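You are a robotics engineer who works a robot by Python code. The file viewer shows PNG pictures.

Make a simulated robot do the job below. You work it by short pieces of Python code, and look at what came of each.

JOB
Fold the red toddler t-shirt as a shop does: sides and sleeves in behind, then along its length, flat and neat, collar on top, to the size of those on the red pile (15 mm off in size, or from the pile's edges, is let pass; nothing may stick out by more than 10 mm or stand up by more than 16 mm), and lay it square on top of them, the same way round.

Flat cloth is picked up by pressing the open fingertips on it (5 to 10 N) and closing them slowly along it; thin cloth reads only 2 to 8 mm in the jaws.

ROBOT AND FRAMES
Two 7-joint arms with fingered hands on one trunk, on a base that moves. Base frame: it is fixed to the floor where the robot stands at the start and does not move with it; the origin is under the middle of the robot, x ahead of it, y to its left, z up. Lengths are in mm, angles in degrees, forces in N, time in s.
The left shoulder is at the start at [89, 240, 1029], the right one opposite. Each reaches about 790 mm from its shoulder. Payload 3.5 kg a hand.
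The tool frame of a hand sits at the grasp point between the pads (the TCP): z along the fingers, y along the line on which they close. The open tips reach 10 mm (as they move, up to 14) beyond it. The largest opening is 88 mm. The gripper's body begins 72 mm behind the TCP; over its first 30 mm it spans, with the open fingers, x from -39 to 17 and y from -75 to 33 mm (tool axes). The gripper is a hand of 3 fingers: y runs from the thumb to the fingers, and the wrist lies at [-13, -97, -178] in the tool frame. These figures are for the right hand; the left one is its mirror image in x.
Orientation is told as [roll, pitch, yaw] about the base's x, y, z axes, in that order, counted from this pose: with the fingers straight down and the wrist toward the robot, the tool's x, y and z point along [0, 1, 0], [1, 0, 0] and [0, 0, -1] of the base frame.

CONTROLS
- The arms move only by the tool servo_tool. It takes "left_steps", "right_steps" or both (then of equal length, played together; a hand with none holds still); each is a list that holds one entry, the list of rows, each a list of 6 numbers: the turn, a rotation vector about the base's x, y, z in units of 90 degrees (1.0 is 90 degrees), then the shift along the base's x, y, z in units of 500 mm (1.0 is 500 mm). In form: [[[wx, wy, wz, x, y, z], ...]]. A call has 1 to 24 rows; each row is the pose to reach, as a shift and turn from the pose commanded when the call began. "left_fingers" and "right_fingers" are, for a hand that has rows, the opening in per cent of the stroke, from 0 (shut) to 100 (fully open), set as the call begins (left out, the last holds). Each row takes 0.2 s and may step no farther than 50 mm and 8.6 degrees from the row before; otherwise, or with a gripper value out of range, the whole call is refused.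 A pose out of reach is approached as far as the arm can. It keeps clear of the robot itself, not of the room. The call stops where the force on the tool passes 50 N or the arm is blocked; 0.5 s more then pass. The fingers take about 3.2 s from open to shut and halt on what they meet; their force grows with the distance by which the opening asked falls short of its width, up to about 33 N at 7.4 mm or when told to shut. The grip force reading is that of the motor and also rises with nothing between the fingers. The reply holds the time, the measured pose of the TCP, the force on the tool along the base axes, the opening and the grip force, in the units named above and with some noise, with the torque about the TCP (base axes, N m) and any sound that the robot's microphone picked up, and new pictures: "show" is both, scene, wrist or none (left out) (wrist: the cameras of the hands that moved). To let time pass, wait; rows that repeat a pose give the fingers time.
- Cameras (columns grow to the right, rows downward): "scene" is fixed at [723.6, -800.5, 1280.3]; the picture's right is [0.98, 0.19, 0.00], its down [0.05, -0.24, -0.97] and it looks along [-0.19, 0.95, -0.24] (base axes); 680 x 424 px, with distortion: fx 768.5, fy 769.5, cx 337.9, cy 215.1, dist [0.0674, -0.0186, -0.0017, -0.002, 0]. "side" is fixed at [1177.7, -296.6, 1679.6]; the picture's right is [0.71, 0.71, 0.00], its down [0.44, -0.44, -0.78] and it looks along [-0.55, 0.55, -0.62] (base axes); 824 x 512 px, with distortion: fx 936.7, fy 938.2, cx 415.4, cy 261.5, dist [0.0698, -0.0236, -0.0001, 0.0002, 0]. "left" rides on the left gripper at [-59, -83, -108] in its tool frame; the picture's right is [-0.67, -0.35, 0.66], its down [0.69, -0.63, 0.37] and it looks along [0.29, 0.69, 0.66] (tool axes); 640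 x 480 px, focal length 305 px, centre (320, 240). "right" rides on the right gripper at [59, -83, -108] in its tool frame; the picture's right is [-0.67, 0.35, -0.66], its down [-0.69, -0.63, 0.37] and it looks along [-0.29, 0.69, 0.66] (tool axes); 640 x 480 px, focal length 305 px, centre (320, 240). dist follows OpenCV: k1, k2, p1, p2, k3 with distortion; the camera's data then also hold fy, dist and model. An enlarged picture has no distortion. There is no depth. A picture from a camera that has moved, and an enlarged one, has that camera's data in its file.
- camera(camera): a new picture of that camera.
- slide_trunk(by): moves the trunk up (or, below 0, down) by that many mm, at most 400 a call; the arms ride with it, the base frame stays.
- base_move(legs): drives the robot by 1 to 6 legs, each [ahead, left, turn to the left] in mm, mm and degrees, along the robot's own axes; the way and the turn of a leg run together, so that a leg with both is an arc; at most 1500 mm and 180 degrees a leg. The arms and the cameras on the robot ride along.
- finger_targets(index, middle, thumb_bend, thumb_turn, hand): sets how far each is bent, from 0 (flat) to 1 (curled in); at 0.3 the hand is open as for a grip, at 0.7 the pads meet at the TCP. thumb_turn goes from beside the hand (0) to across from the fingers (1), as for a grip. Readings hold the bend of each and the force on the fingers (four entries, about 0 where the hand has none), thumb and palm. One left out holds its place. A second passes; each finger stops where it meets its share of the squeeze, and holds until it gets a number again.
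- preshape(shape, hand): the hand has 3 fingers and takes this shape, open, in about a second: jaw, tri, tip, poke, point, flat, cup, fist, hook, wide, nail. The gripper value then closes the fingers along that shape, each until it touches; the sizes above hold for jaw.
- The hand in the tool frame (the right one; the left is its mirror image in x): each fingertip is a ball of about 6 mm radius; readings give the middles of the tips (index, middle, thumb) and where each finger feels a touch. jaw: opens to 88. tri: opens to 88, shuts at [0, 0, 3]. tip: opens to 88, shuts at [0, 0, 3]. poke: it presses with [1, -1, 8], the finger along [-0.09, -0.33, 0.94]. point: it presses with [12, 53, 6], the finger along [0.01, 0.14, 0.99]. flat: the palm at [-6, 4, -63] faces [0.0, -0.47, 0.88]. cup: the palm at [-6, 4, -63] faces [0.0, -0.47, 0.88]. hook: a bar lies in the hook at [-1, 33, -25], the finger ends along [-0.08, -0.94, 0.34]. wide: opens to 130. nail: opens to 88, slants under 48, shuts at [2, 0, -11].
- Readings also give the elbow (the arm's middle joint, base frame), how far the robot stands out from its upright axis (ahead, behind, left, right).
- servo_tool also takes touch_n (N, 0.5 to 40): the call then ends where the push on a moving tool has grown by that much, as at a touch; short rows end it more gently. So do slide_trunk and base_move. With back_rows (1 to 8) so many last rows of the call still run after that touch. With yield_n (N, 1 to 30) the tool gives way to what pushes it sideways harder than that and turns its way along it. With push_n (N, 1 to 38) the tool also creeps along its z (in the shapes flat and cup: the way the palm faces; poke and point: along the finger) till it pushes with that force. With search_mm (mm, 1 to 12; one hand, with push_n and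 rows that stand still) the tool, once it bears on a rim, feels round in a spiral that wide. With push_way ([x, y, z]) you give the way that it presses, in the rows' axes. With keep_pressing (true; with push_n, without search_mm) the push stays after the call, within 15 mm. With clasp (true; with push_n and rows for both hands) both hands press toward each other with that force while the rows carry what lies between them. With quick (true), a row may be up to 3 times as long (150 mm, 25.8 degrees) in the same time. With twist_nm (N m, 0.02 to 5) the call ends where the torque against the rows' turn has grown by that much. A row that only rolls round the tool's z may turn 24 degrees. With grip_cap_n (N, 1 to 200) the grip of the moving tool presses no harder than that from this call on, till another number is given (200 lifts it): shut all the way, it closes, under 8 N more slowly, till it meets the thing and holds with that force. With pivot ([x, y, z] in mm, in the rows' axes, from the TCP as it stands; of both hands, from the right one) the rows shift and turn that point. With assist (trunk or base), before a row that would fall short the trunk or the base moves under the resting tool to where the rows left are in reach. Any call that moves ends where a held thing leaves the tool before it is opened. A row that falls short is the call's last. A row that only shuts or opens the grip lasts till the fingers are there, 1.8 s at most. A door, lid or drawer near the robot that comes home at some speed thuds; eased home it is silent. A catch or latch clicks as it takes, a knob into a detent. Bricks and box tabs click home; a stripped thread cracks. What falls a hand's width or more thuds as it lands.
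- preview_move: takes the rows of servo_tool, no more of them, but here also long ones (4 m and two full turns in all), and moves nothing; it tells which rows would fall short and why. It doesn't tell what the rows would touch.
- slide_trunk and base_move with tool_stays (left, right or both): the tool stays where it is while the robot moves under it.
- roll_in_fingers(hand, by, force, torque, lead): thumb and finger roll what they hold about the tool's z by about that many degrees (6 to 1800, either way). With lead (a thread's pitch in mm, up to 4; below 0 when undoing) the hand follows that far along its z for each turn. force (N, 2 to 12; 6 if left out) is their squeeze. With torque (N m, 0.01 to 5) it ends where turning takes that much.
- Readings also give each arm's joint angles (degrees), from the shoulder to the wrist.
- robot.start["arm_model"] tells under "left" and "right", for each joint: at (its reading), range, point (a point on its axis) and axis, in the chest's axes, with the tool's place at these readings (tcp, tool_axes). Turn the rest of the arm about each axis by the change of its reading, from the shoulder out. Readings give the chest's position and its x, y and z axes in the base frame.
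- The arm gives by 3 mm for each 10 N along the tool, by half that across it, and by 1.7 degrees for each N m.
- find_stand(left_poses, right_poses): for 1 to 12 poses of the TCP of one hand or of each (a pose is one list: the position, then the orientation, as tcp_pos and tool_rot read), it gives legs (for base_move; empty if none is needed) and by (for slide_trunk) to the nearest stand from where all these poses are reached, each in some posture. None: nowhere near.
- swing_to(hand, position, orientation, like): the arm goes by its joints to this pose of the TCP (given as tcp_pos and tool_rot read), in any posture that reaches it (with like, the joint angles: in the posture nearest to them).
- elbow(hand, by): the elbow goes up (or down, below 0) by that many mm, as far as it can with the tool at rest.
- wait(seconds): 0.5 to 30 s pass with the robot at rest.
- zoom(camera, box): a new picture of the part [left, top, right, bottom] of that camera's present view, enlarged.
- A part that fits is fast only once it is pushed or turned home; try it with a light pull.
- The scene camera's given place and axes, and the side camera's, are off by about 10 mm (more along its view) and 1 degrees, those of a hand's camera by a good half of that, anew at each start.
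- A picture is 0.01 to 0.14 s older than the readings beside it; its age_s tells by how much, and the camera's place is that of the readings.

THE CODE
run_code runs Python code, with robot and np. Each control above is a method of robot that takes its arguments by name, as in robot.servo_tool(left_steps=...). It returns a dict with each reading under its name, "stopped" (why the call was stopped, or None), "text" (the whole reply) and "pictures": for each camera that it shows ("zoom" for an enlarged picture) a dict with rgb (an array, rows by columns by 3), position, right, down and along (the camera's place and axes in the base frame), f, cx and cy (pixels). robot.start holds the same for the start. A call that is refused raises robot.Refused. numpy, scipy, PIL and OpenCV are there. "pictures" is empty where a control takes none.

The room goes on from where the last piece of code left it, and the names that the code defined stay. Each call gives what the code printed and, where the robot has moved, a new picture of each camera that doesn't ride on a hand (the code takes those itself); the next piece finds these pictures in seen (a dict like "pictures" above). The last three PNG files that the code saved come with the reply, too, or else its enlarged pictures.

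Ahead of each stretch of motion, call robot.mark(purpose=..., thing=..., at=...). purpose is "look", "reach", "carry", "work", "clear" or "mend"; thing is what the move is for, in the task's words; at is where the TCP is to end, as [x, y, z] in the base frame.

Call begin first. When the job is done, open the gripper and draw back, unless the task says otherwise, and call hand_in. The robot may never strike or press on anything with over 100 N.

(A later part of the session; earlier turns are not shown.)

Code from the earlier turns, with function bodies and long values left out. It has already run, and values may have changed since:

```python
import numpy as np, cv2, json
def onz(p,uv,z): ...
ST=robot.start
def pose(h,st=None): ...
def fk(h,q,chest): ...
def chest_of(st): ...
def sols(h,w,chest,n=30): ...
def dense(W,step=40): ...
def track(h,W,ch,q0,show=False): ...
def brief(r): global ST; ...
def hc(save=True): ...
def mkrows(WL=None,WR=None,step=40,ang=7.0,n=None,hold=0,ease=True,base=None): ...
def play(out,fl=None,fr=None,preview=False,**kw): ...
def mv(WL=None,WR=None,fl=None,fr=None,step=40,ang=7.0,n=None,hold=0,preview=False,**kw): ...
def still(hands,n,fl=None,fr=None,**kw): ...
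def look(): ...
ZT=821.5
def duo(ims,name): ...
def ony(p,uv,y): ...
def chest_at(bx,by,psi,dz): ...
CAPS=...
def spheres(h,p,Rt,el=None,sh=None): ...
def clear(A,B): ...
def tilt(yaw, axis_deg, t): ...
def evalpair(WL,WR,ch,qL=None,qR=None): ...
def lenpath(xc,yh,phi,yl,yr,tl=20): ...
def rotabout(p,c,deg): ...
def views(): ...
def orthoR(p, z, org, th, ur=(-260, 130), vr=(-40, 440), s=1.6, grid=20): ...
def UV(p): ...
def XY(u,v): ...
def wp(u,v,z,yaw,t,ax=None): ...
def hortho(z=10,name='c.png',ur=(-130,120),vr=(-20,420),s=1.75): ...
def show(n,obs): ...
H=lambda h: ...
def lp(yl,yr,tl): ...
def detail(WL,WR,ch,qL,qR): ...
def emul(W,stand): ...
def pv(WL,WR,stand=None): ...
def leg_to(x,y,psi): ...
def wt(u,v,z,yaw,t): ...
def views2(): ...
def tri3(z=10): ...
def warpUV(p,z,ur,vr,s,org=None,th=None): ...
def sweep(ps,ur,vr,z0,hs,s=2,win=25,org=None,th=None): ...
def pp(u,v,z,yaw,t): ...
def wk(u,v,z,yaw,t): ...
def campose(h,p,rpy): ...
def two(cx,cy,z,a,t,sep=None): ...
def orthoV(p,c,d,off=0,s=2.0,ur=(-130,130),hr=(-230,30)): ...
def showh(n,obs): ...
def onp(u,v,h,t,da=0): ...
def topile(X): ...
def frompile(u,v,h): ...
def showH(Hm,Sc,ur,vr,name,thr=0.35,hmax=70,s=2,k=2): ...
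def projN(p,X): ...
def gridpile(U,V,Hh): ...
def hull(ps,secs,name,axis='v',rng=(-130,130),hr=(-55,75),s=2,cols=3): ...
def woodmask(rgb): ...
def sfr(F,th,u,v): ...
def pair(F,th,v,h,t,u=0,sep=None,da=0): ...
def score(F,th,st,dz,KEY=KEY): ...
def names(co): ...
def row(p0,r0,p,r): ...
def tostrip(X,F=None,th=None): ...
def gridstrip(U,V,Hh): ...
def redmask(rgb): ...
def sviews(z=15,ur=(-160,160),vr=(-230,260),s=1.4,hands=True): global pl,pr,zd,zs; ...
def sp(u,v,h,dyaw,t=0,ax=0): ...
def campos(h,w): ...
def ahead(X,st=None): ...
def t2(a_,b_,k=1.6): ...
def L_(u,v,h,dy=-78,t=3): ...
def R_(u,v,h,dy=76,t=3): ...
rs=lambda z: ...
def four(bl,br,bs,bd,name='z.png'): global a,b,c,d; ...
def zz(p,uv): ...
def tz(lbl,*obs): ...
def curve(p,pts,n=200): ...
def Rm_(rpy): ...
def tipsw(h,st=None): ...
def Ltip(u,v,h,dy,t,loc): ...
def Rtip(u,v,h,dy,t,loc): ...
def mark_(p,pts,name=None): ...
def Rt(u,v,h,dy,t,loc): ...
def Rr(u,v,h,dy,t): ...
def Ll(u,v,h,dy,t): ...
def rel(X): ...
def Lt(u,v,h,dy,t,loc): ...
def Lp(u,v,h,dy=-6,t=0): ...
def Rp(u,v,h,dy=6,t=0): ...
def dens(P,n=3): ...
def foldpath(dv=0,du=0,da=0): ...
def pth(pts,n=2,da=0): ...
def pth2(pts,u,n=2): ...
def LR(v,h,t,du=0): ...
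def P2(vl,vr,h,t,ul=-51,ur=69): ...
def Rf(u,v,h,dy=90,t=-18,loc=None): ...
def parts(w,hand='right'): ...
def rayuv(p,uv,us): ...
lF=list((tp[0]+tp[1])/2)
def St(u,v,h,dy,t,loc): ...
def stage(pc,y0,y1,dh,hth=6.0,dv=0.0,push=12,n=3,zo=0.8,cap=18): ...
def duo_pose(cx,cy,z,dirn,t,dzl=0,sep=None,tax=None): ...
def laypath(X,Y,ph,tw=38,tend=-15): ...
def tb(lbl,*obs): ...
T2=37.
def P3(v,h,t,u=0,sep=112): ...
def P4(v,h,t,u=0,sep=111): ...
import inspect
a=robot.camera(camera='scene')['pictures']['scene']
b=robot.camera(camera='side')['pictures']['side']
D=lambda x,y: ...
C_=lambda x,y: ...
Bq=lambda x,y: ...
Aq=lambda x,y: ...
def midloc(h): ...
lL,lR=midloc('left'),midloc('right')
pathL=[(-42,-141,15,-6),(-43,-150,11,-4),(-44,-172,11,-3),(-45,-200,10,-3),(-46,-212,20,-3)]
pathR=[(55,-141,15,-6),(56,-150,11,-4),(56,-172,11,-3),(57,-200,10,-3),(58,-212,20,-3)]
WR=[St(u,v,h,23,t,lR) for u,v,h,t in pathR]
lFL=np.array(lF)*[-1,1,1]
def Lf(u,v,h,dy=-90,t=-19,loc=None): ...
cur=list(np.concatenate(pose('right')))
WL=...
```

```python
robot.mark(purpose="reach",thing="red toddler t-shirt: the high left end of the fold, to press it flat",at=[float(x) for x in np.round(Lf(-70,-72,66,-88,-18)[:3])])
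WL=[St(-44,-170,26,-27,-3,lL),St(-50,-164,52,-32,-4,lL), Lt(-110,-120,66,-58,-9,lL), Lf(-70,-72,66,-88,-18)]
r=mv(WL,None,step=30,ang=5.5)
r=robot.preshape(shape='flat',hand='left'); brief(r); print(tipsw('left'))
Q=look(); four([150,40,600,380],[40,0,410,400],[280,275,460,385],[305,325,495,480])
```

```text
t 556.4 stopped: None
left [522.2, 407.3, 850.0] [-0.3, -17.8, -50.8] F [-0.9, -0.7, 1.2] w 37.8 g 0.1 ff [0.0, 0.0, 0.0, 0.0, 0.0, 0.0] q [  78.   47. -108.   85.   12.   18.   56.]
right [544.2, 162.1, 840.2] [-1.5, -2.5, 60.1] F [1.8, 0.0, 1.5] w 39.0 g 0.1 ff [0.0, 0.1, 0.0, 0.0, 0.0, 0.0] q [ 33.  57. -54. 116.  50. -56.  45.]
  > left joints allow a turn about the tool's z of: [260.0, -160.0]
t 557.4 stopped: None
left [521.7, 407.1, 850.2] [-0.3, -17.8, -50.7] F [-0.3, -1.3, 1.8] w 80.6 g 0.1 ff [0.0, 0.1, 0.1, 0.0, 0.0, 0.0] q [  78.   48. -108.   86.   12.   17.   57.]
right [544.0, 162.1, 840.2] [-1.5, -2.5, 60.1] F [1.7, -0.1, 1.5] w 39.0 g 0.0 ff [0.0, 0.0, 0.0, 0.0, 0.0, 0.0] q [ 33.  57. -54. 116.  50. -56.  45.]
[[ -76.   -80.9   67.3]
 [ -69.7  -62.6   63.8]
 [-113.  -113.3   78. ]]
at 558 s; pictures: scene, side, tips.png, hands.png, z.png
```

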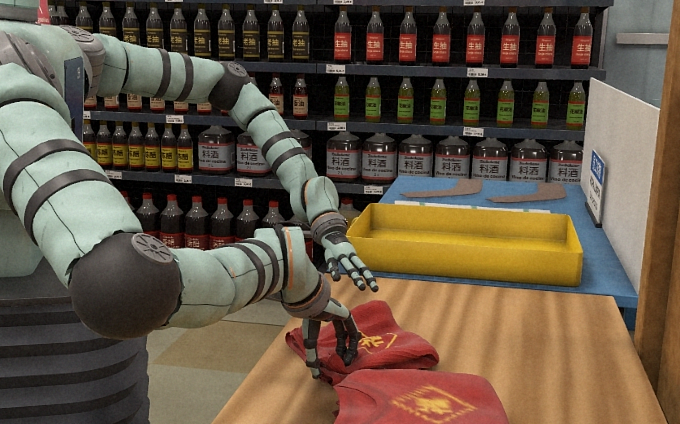

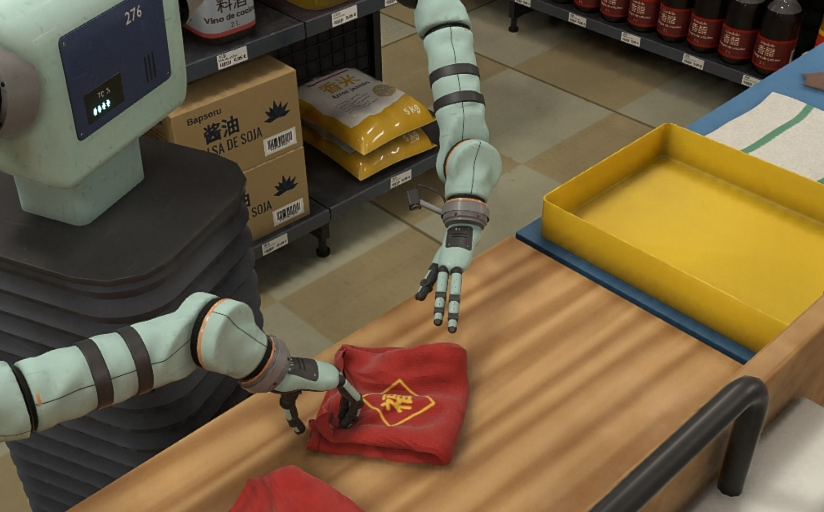

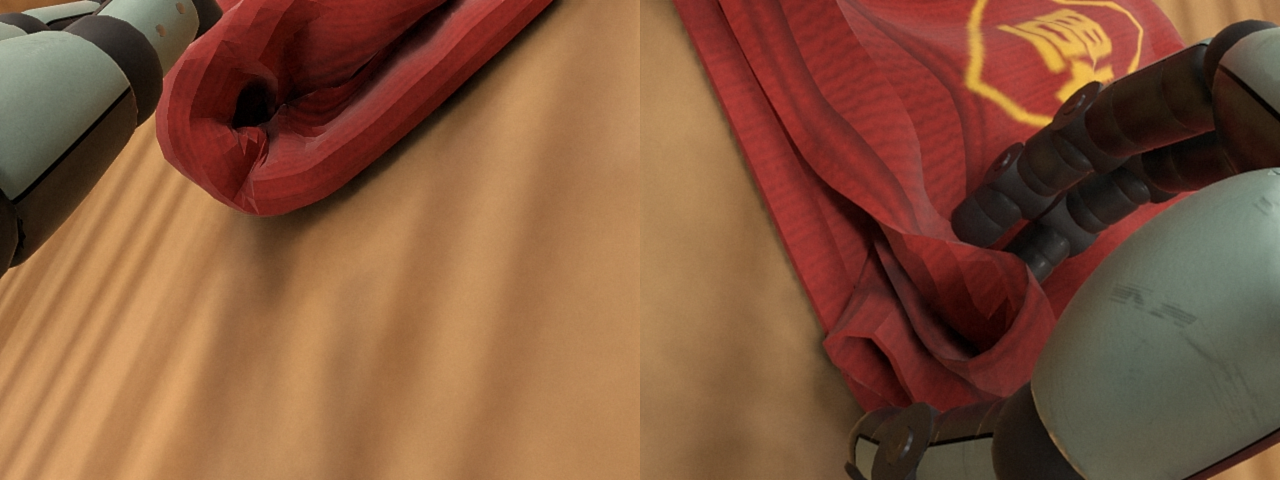

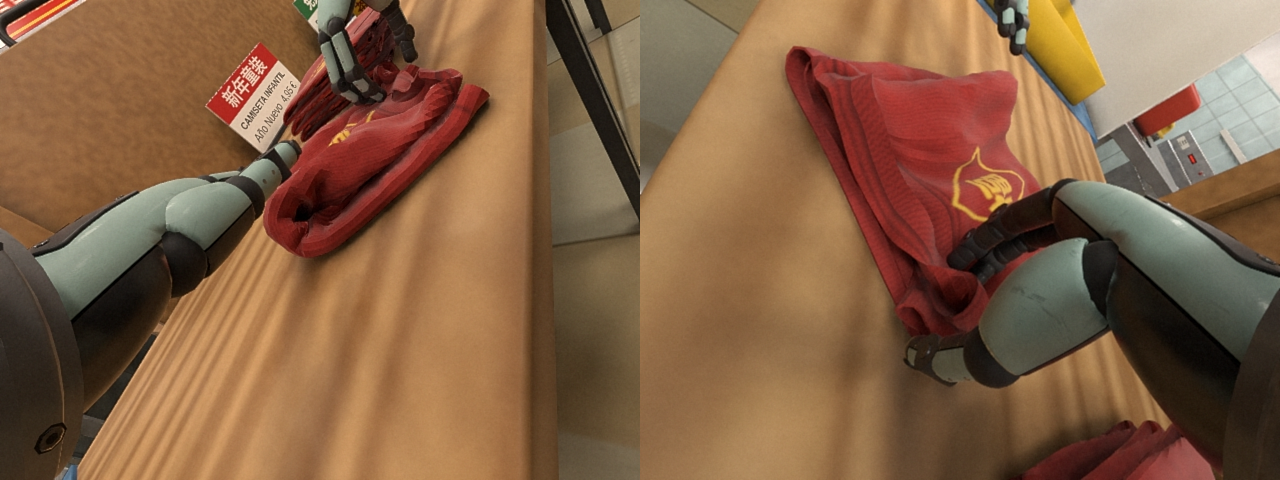

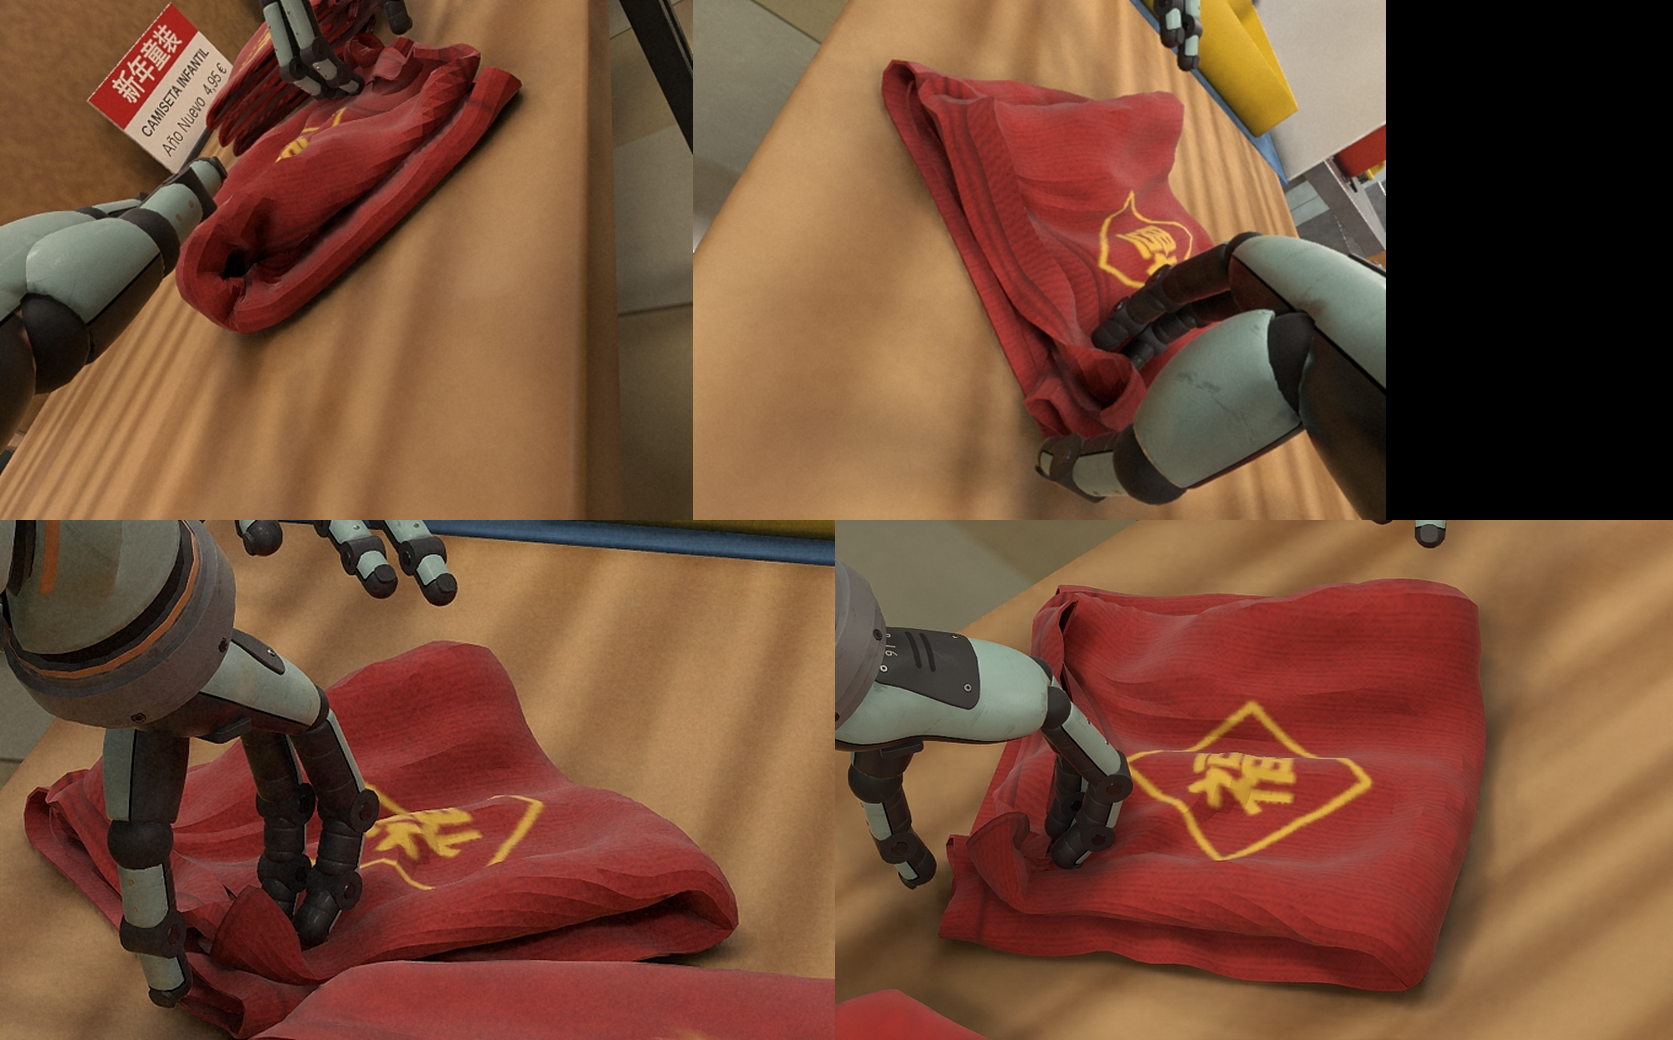

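```python
print(ST['left_fingertips']); lFL=midloc('left'); print(lFL)
robot.mark(purpose="work",thing="red toddler t-shirt: press the fold flat",at=[float(x) for x in np.round(Lf(-38,-60,7,-90,-21)[:3])])
print(parts(Lf(-38,-60,7,-90,-21),'left'))
WL=[Lf(-46,-63,54,-90,-20),Lf(-40,-61,30,-90,-21),Lf(-38,-60,12,-90,-21)]
r=mv(WL,None,step=12,ang=5); print(tipsw('left'))
r=still(['left'],6,push_n=14); print(tipsw('left'))
Q=look(); four([150,40,600,380],[40,0,410,400],[280,275,460,385],[305,325,495,480])
```

```text
[[-8.3, 77.2, -15.7], [9.8, 82.9, -10.3], [-39.3, 44.1, -37.4]]
[  0.75  80.05 -13.  ]
{'palm': [np.float64(-126.9), np.float64(-54.8), np.float64(32.4)], 'cam': [np.float64(-224.3), np.float64(-119.8), np.float64(43.3)], 'wrist': [np.float64(-262.4), np.float64(-47.8), np.float64(103.6)]}
t 559.7 stopped: None
left [556.0, 386.6, 798.5] [-0.2, -21.0, -53.1] F [1.1, -1.1, 1.1] w 0.0 g 0.0 ff [0.0, 0.0, 0.0, 0.1, 0.1, 0.0] q [  71.   35. -105.   65.    8.   29.   51.]
right [544.1, 162.0, 840.2] [-1.5, -2.5, 60.1] F [1.7, 0.1, 1.4] w 39.0 g 0.0 ff [0.1, 0.0, 0.0, 0.0, 0.0, 0.0] q [ 33.  57. -54. 116.  50. -56.  45.]
  > left joints allow a turn about the tool's z of: [50.0, -180.0]
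[[-41.1 -70.7  22.3]
 [-30.5 -51.3  25.1]
 [-77.4 -94.5  31.3]]
t 561.5 stopped: None
left [555.0, 388.2, 783.2] [-0.3, -21.7, -53.0] F [0.3, -1.5, 4.4] w 0.0 g 0.1 ff [0.0, 0.0, 0.1, 0.0, 0.0, 0.1] q [  68.   33. -104.   61.    7.   31.   49.]
right [543.9, 161.9, 840.2] [-1.5, -2.5, 60.1] F [1.8, 0.0, 1.7] w 39.0 g 0.1 ff [0.0, 0.0, 0.0, 0.0, 0.1, 0.0] q [ 33.  57. -55. 116.  50. -56.  45.]
  > left joints allow a turn about the tool's z of: [40.0, -180.0]
[[-42.  -69.8  13.5]
 [-32.5 -50.8  12. ]
 [-79.9 -94.2  16.4]]
at 562 s; pictures: scene, side, tips.png, hands.png, z.png
```

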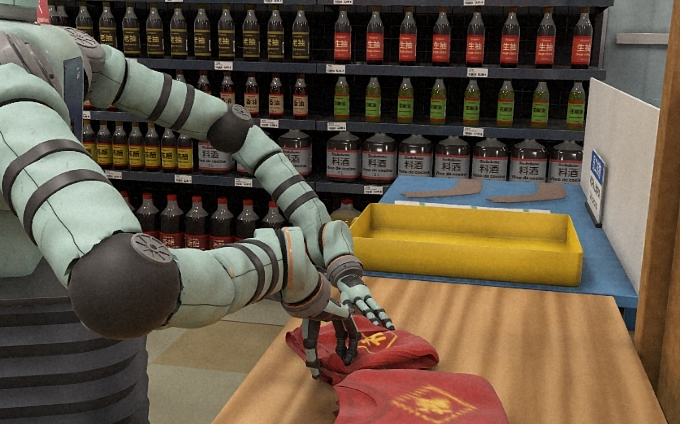

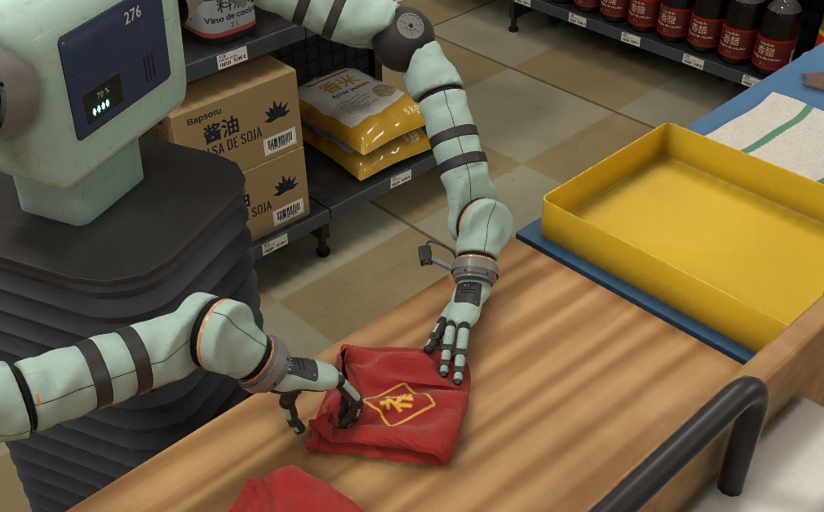

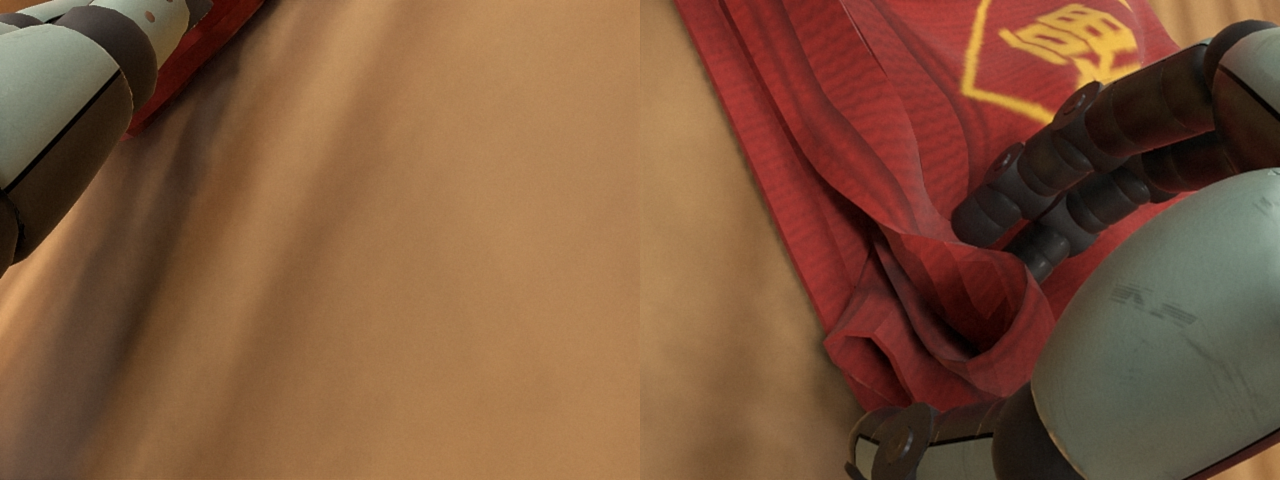

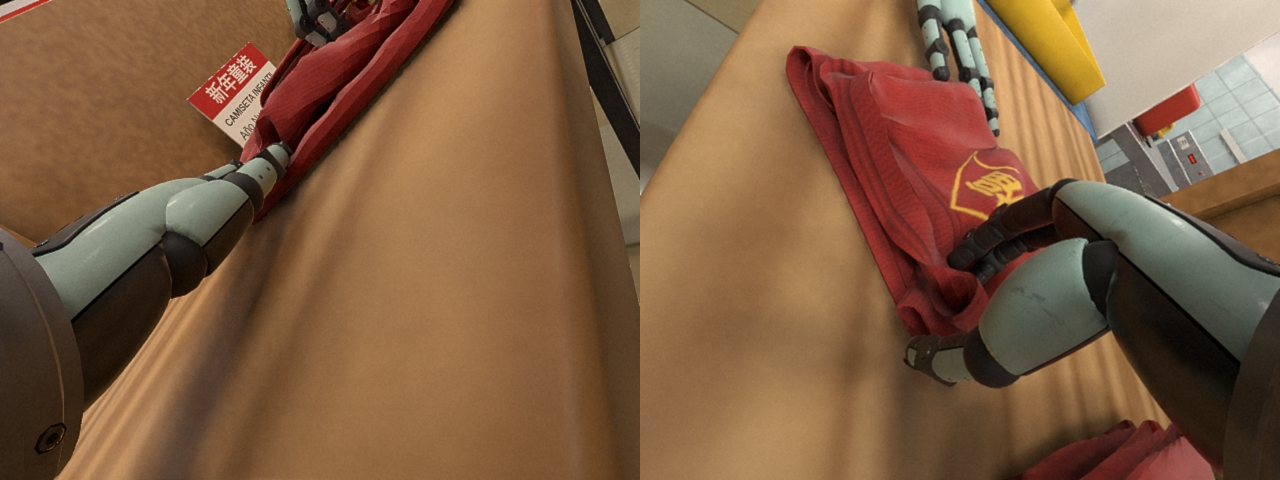

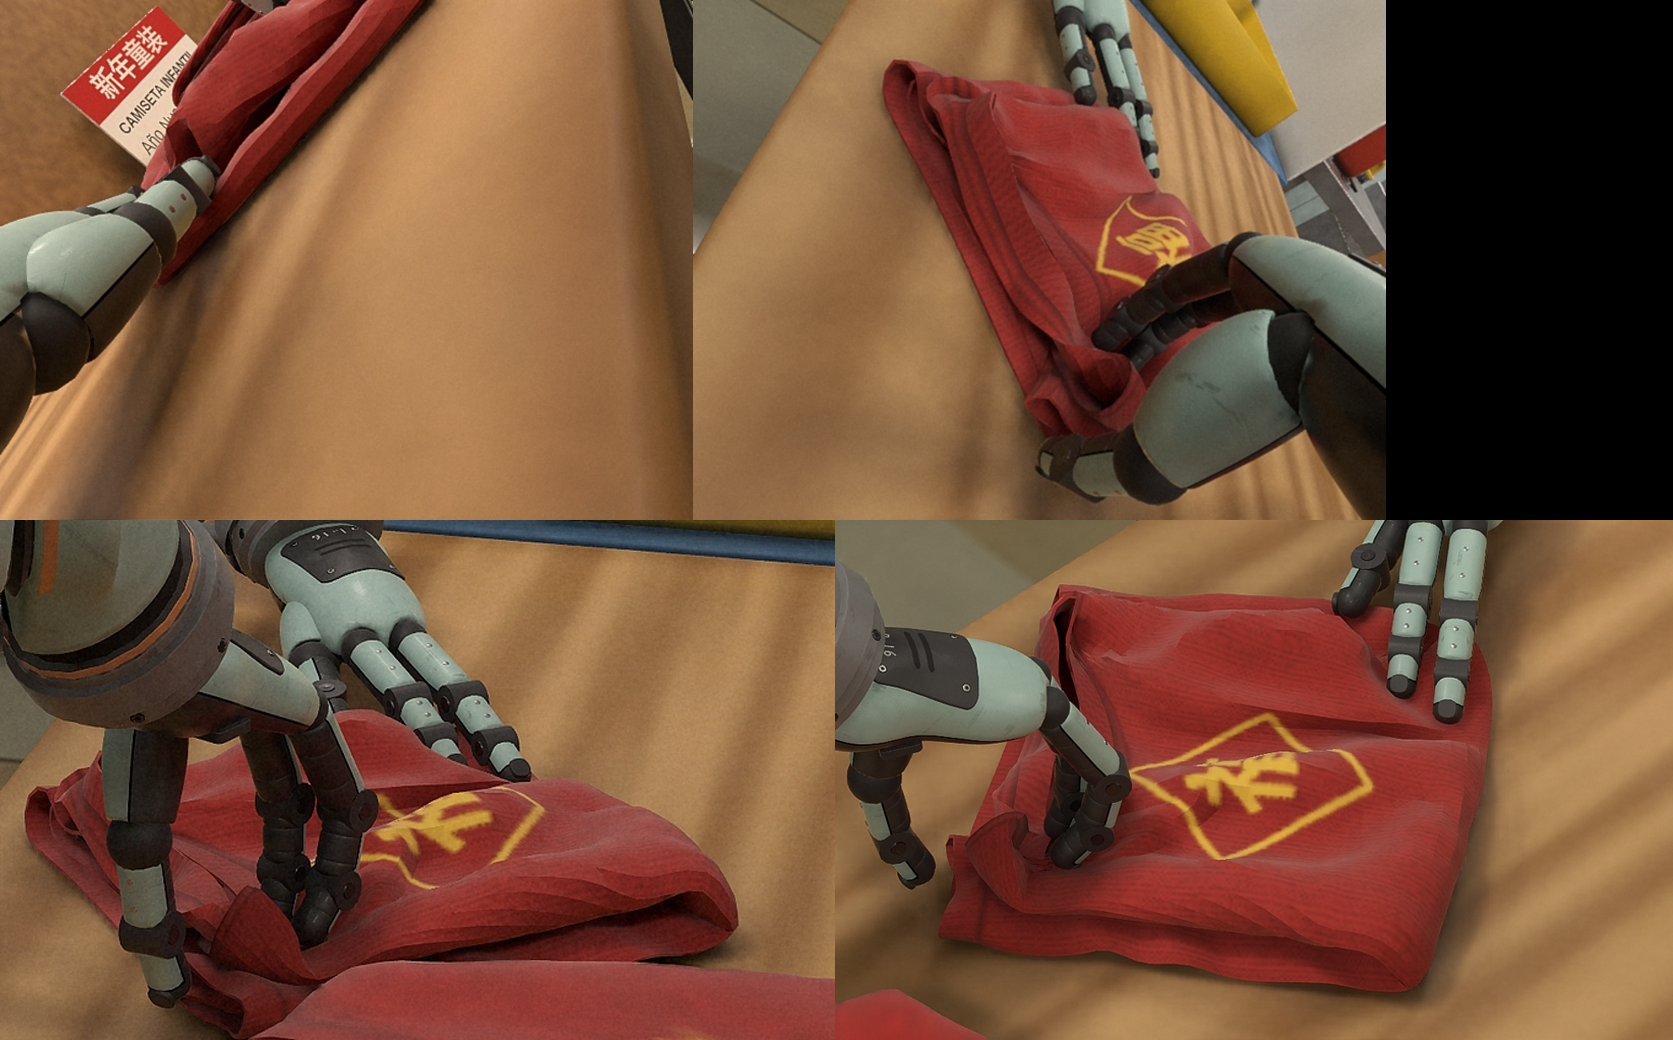

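```python
dv=48*np.array([np.cos(np.radians(T2)),np.sin(np.radians(T2)),0])
pL,oL=pose('left'); pR,oR=pose('right')
robot.mark(purpose="mend",thing="red toddler t-shirt: slide the packet back from the table's edge",at=[float(x) for x in np.round(pL+dv)])
WL=[list(pL+dv*0.1+[0,0,-1.5])+list(oL),list(pL+dv+[0,0,-1.5])+list(oL)]
WR=[list(pR+dv*0.1+[0,0,-3])+list(oR),list(pR+dv+[0,0,-3])+list(oR)]
r=mv(WL,WR,step=8); print(tipsw('left'),tipsw('right'))
Q=look(); four([150,0,600,340],[40,0,410,400],[295,275,475,385],[330,325,520,480]); sviews(18,(-130,150),(-230,50),1.8,False)
```

```text
t 564.4 stopped: None
left [593.2, 416.1, 783.5] [-0.1, -22.3, -53.4] F [-2.5, -3.1, 8.2] w 0.0 g 0.1 ff [0.0, 0.0, 0.0, 0.0, 0.0, 0.0] q [  69.   24. -107.   37.    3.   49.   49.]
right [581.6, 190.3, 838.1] [-1.5, -2.6, 60.1] F [-0.5, -0.5, 1.4] w 39.0 g 0.0 ff [0.1, 0.1, 0.0, 0.0, 0.1, 0.1] q [ 39.  52. -56. 106.  54. -54.  40.]
  > left joints allow a turn about the tool's z of: [10.0, -170.0]
  > right joints allow a turn about the tool's z of: [120.0, -250.0]
[[-42.2 -23.4  12.3]
 [-33.1  -5.2  10.5]
 [-79.9 -47.3  16.9]] [[  49.3 -136.2   14.5]
 [  63.1 -130.3   14.1]
 [  74.  -182.9   12.8]]
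at 565 s; pictures: scene, side, hands.png, z.png, o.png
```

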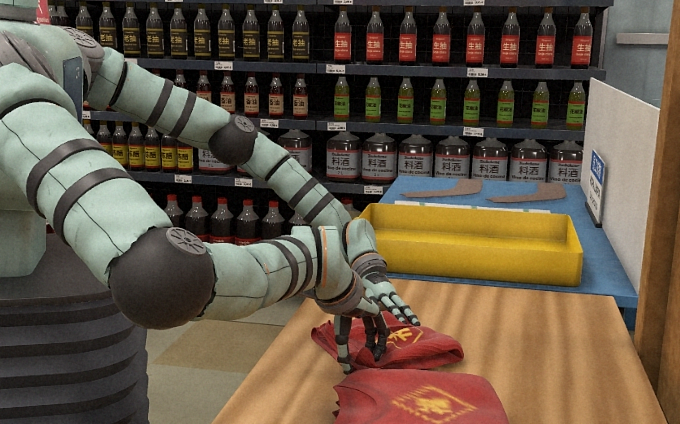

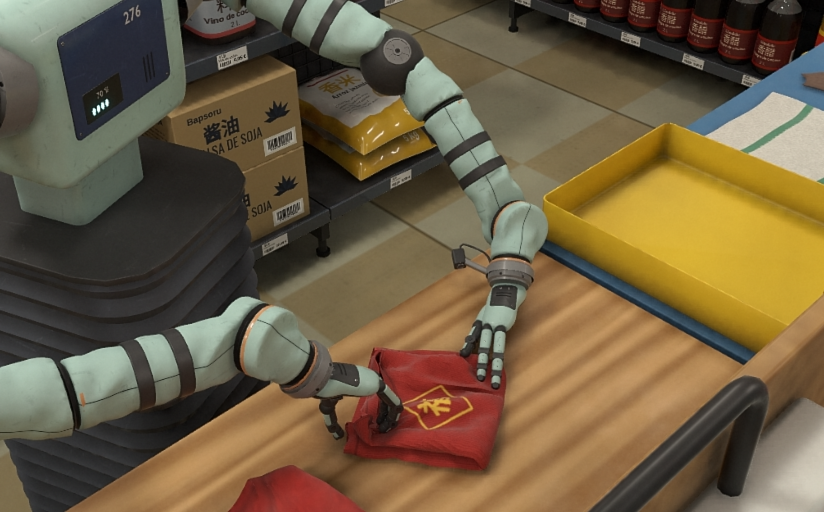

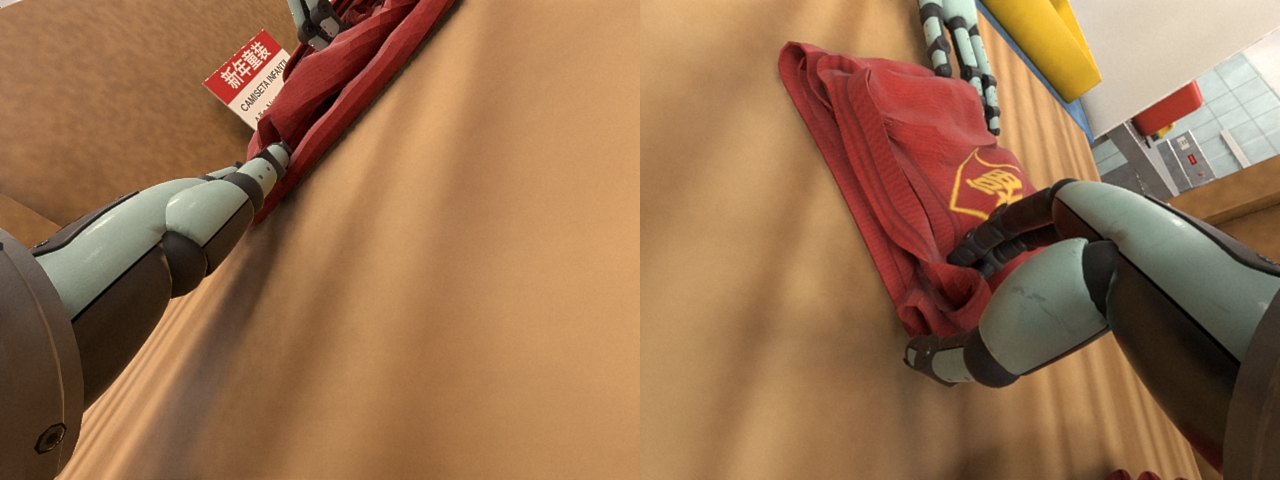

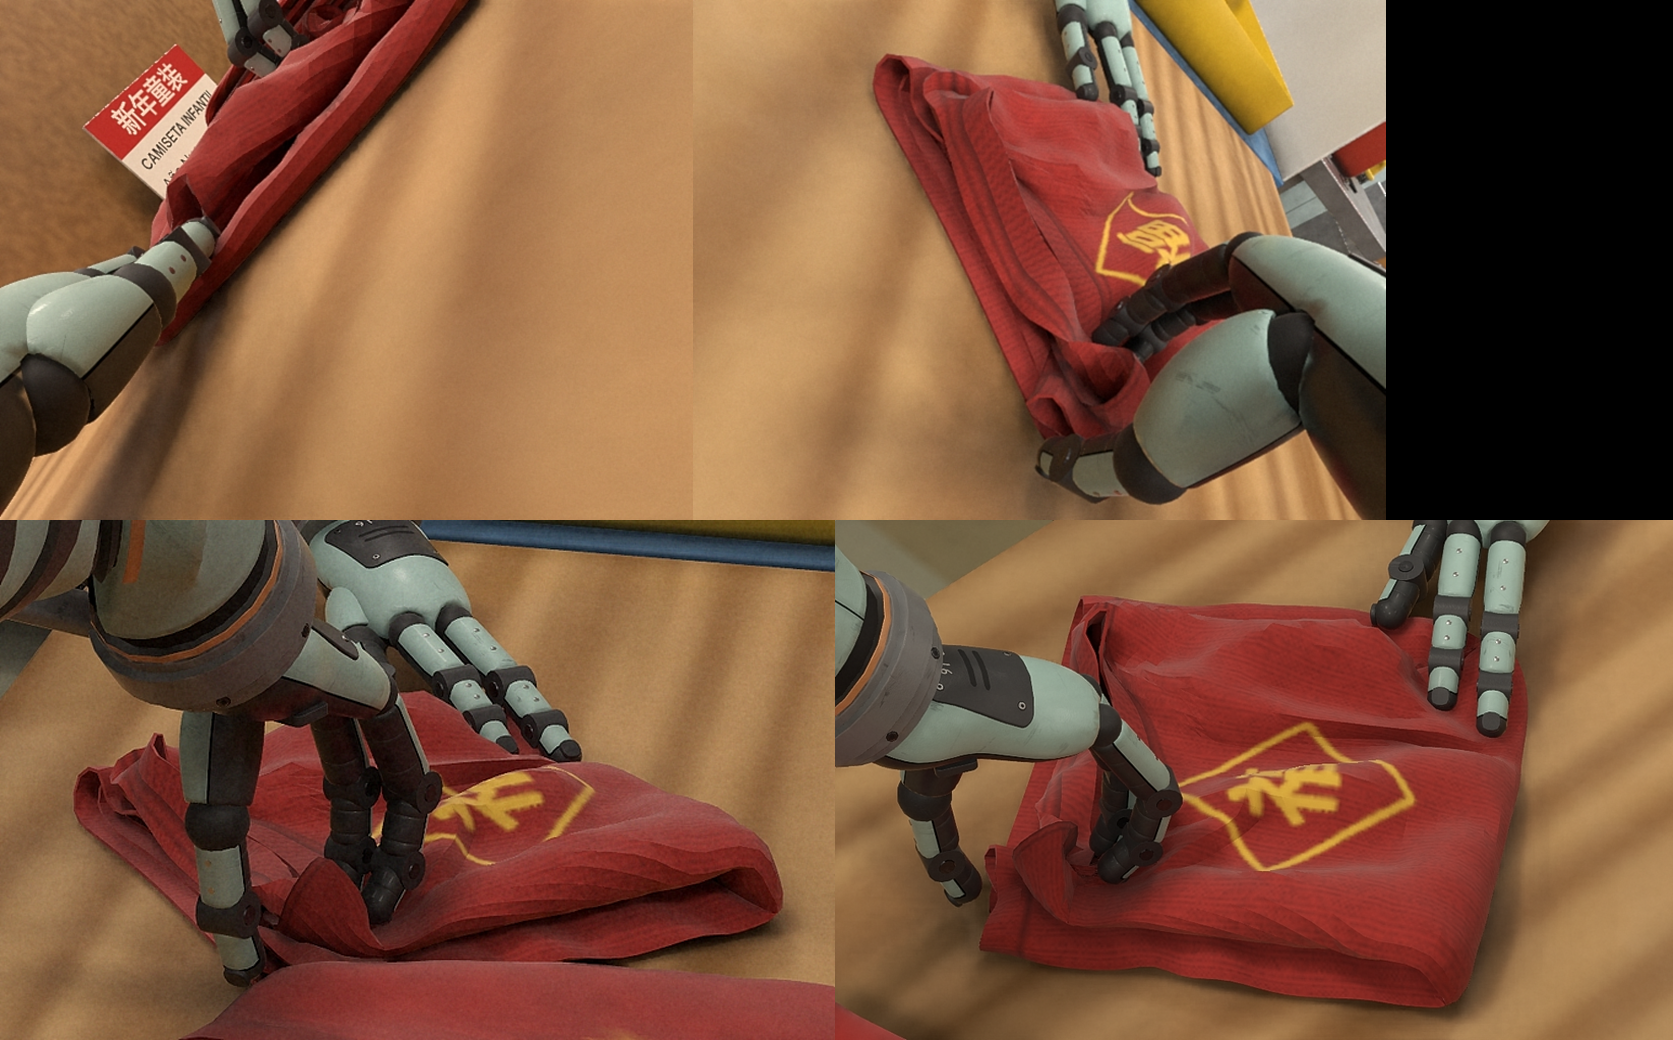

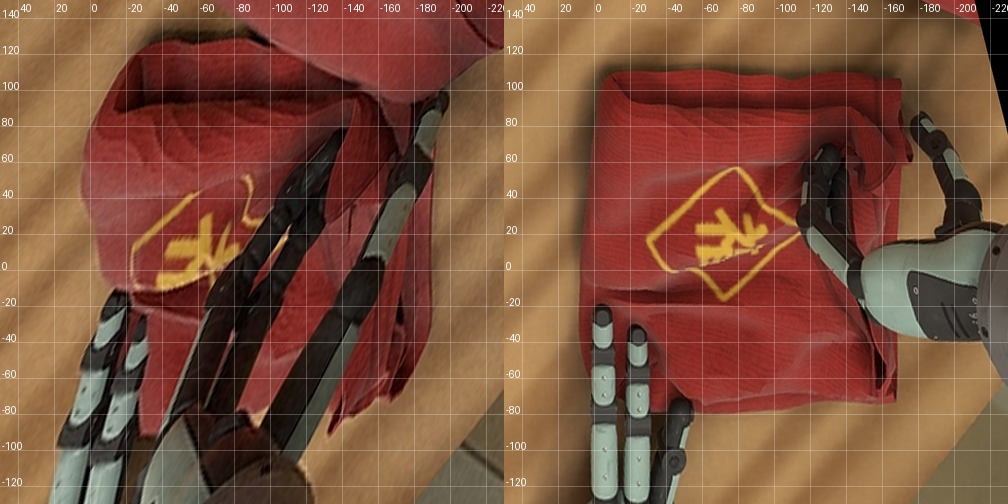

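```python
tz('L neck pt',C_(160,735),D(1100,607),Bq(990,90))
tz('hump2',C_(415,692),D(1345,620),Bq(1120,110))
lR=midloc('right')
curL=list(np.concatenate(pose('left')))
path=[(54,-126,24,22,0),(35,-108,46,17,5),(-25,-72,48,10,11),(-40,-62,30,8,12),(-41,-66,11,8,12),(-41,-110,10,8,10),(-40,-150,9,8,8),(-39,-190,7,8,6),(-36,-204,22,8,4)]
WR=[St(u,v,h,dy,t,lR) for u,v,h,dy,t in path]
detail([curL]*len(WR),WR,chest_of(ST),ST['left_joint angles'],ST['right_joint angles']); pv(None,WR)
print(CAPS)
```

```text
L neck pt [ -46.6 -154.    37. ] [1.2, 1.0, 0.2]
hump2 [-51.9 -59.4  36. ] [4.6, 3.2, 1.9]
[593. 416. 784.] [  68.   22. -108.   34.    2.   51.   49.] 0 32 [ 333.  270. -101.] | [ 44.  52. -57. 105.  61. -59.  42.] 0 39 | 155
[593. 416. 784.] [  68.   22. -108.   34.    2.   51.   49.] 0 32 [ 333.  270. -101.] | [ 50.  47. -57. 102.  68. -70.  52.] 0 42 | 138
[593. 416. 784.] [  68.   22. -108.   34.    2.   51.   49.] 0 32 [ 333.  270. -101.] | [ 59.  33. -60.  90.  72. -82.  65.] 0 54 | 79
[593. 416. 784.] [  68.   22. -108.   34.    2.   51.   49.] 0 32 [ 333.  270. -101.] | [ 60.  28. -61.  84.  70. -82.  66.] 0 51 | 53
[593. 416. 784.] [  68.   22. -108.   34.    2.   51.   49.] 0 32 [ 333.  270. -101.] | [ 58.  28. -62.  83.  67. -79.  65.] 0 51 | 42
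[593. 416. 784.] [  68.   22. -108.   34.    2.   51.   49.] 0 32 [ 333.  270. -101.] | [ 54.  33. -64.  97.  62. -82.  74.] 0 47 | 71
[593. 416. 784.] [  68.   22. -108.   34.    2.   51.   49.] 0 32 [ 333.  270. -101.] | [ 49.  37. -65. 107.  57. -85.  80.] 0 37 | 105
[593. 416. 784.] [  68.   22. -108.   34.    2.   51.   49.] 0 32 [ 333.  270. -101.] | [ 44.  40. -66. 117.  52. -88.  85.] 0 27 | 142
[593. 416. 784.] [  68.   22. -108.   34.    2.   51.   49.] 0 32 [ 333.  270. -101.] | [ 43.  42. -65. 122.  50. -90.  88.] 0 22 | 162
['every row is in reach']
[((0, 5, 0), (0, 28, -45), 15), ((0, 28, -45), (-5, -5, -90), 22), ((0, -8, 0), (0, -35, -60), 14), ((-8, -30, -90), (-13, -65, -135), 38), ((-13, -65, -135), (-13, -97, -178), 48), ((62, -90, -115), (62, -90, -115), 27)]
at 565 s; pictures: scene, side
```

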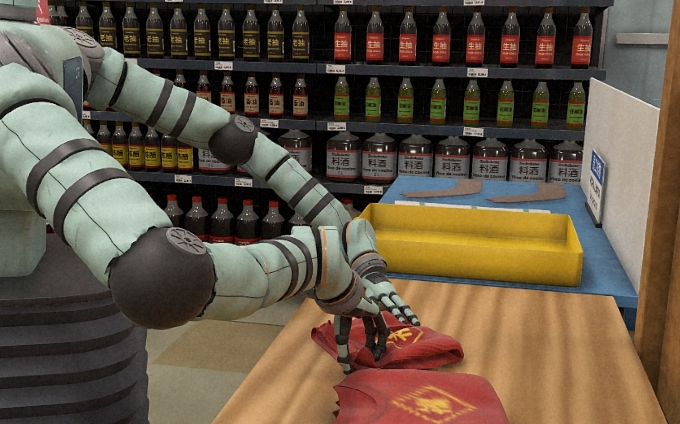

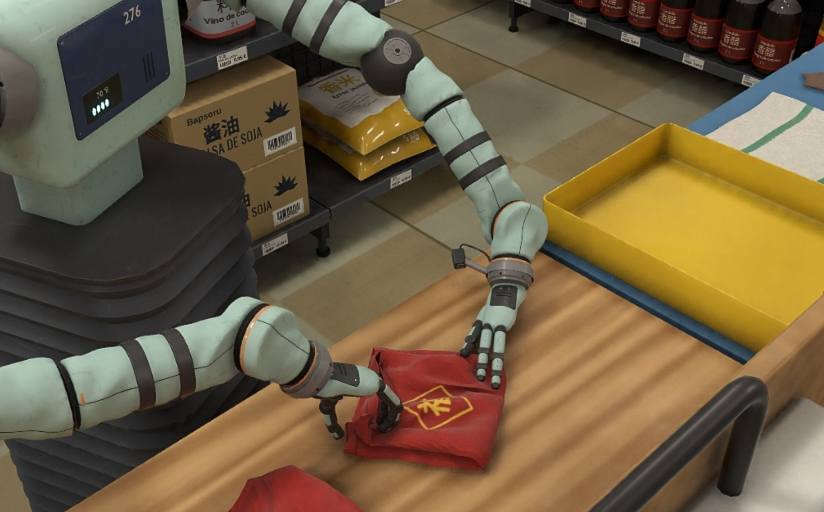

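```python
path=[(55,-128,26,22,0),(42,-116,48,18,5),(-25,-72,50,10,11),(-40,-62,30,8,12),(-41,-66,11,8,12),(-41,-110,10,8,10),(-40,-150,9,8,8),(-39,-190,7,8,6),(-36,-204,22,8,4)]
WR=[St(u,v,h,dy,t,lR) for u,v,h,dy,t in path]
robot.mark(purpose="work",thing="red toddler t-shirt: smooth the top layer and turn the collar out",at=[float(x) for x in np.round(WR[-1][:3])])
r=mv(None,WR[:5],step=22,ang=5)
r=mv(None,WR[5:8],step=12,ang=5); print(tipsw('left'),tipsw('right'))
Q=look(); four([150,0,600,340],[40,40,440,440],[295,275,475,385],[330,325,520,480]); sviews(18,(-130,150),(-230,50),1.8,False)
```

```text
t 568.0 stopped: None
left [593.4, 416.7, 783.3] [-0.1, -22.3, -53.3] F [-1.0, -3.5, 7.5] w 0.0 g 0.2 ff [0.0, 0.0, 0.0, 0.0, 0.1, 0.0] q [  69.   24. -107.   37.    3.   49.   49.]
right [573.4, 313.5, 847.1] [1.8, 11.8, 45.1] F [0.6, 1.3, 1.7] w 40.0 g 0.1 ff [0.0, 0.0, 0.1, 0.0, 0.0, 0.0] q [ 59.  29. -64.  84.  68. -78.  66.]
  > right joints allow a turn about the tool's z of: [100.0, -90.0]
t 571.1 stopped: None
left [593.4, 416.6, 783.6] [-0.2, -22.3, -53.2] F [-0.8, -2.5, 7.5] w 80.6 g 0.0 ff [0.0, 0.0, 0.1, 0.1, 0.1, 0.1] q [  69.   24. -107.   37.    3.   49.   49.]
right [475.1, 236.8, 839.8] [0.8, 6.2, 44.9] F [1.1, 0.7, 0.1] w 39.7 g 0.0 ff [0.1, 0.0, 0.0, 0.0, 0.0, 0.0] q [ 45.  41. -67. 117.  52. -88.  86.]
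  > right joints allow a turn about the tool's z of: [60.0, -290.0]
[[-42.3 -22.9  12. ]
 [-33.4  -4.5  10.6]
 [-80.1 -46.6  17.1]] [[ -45.7 -190.7   12.5]
 [ -30.  -188.5   11.2]
 [ -34.2 -241.9   18.6]]
at 571 s; pictures: scene, side, hands.png, z.png, o.png
```

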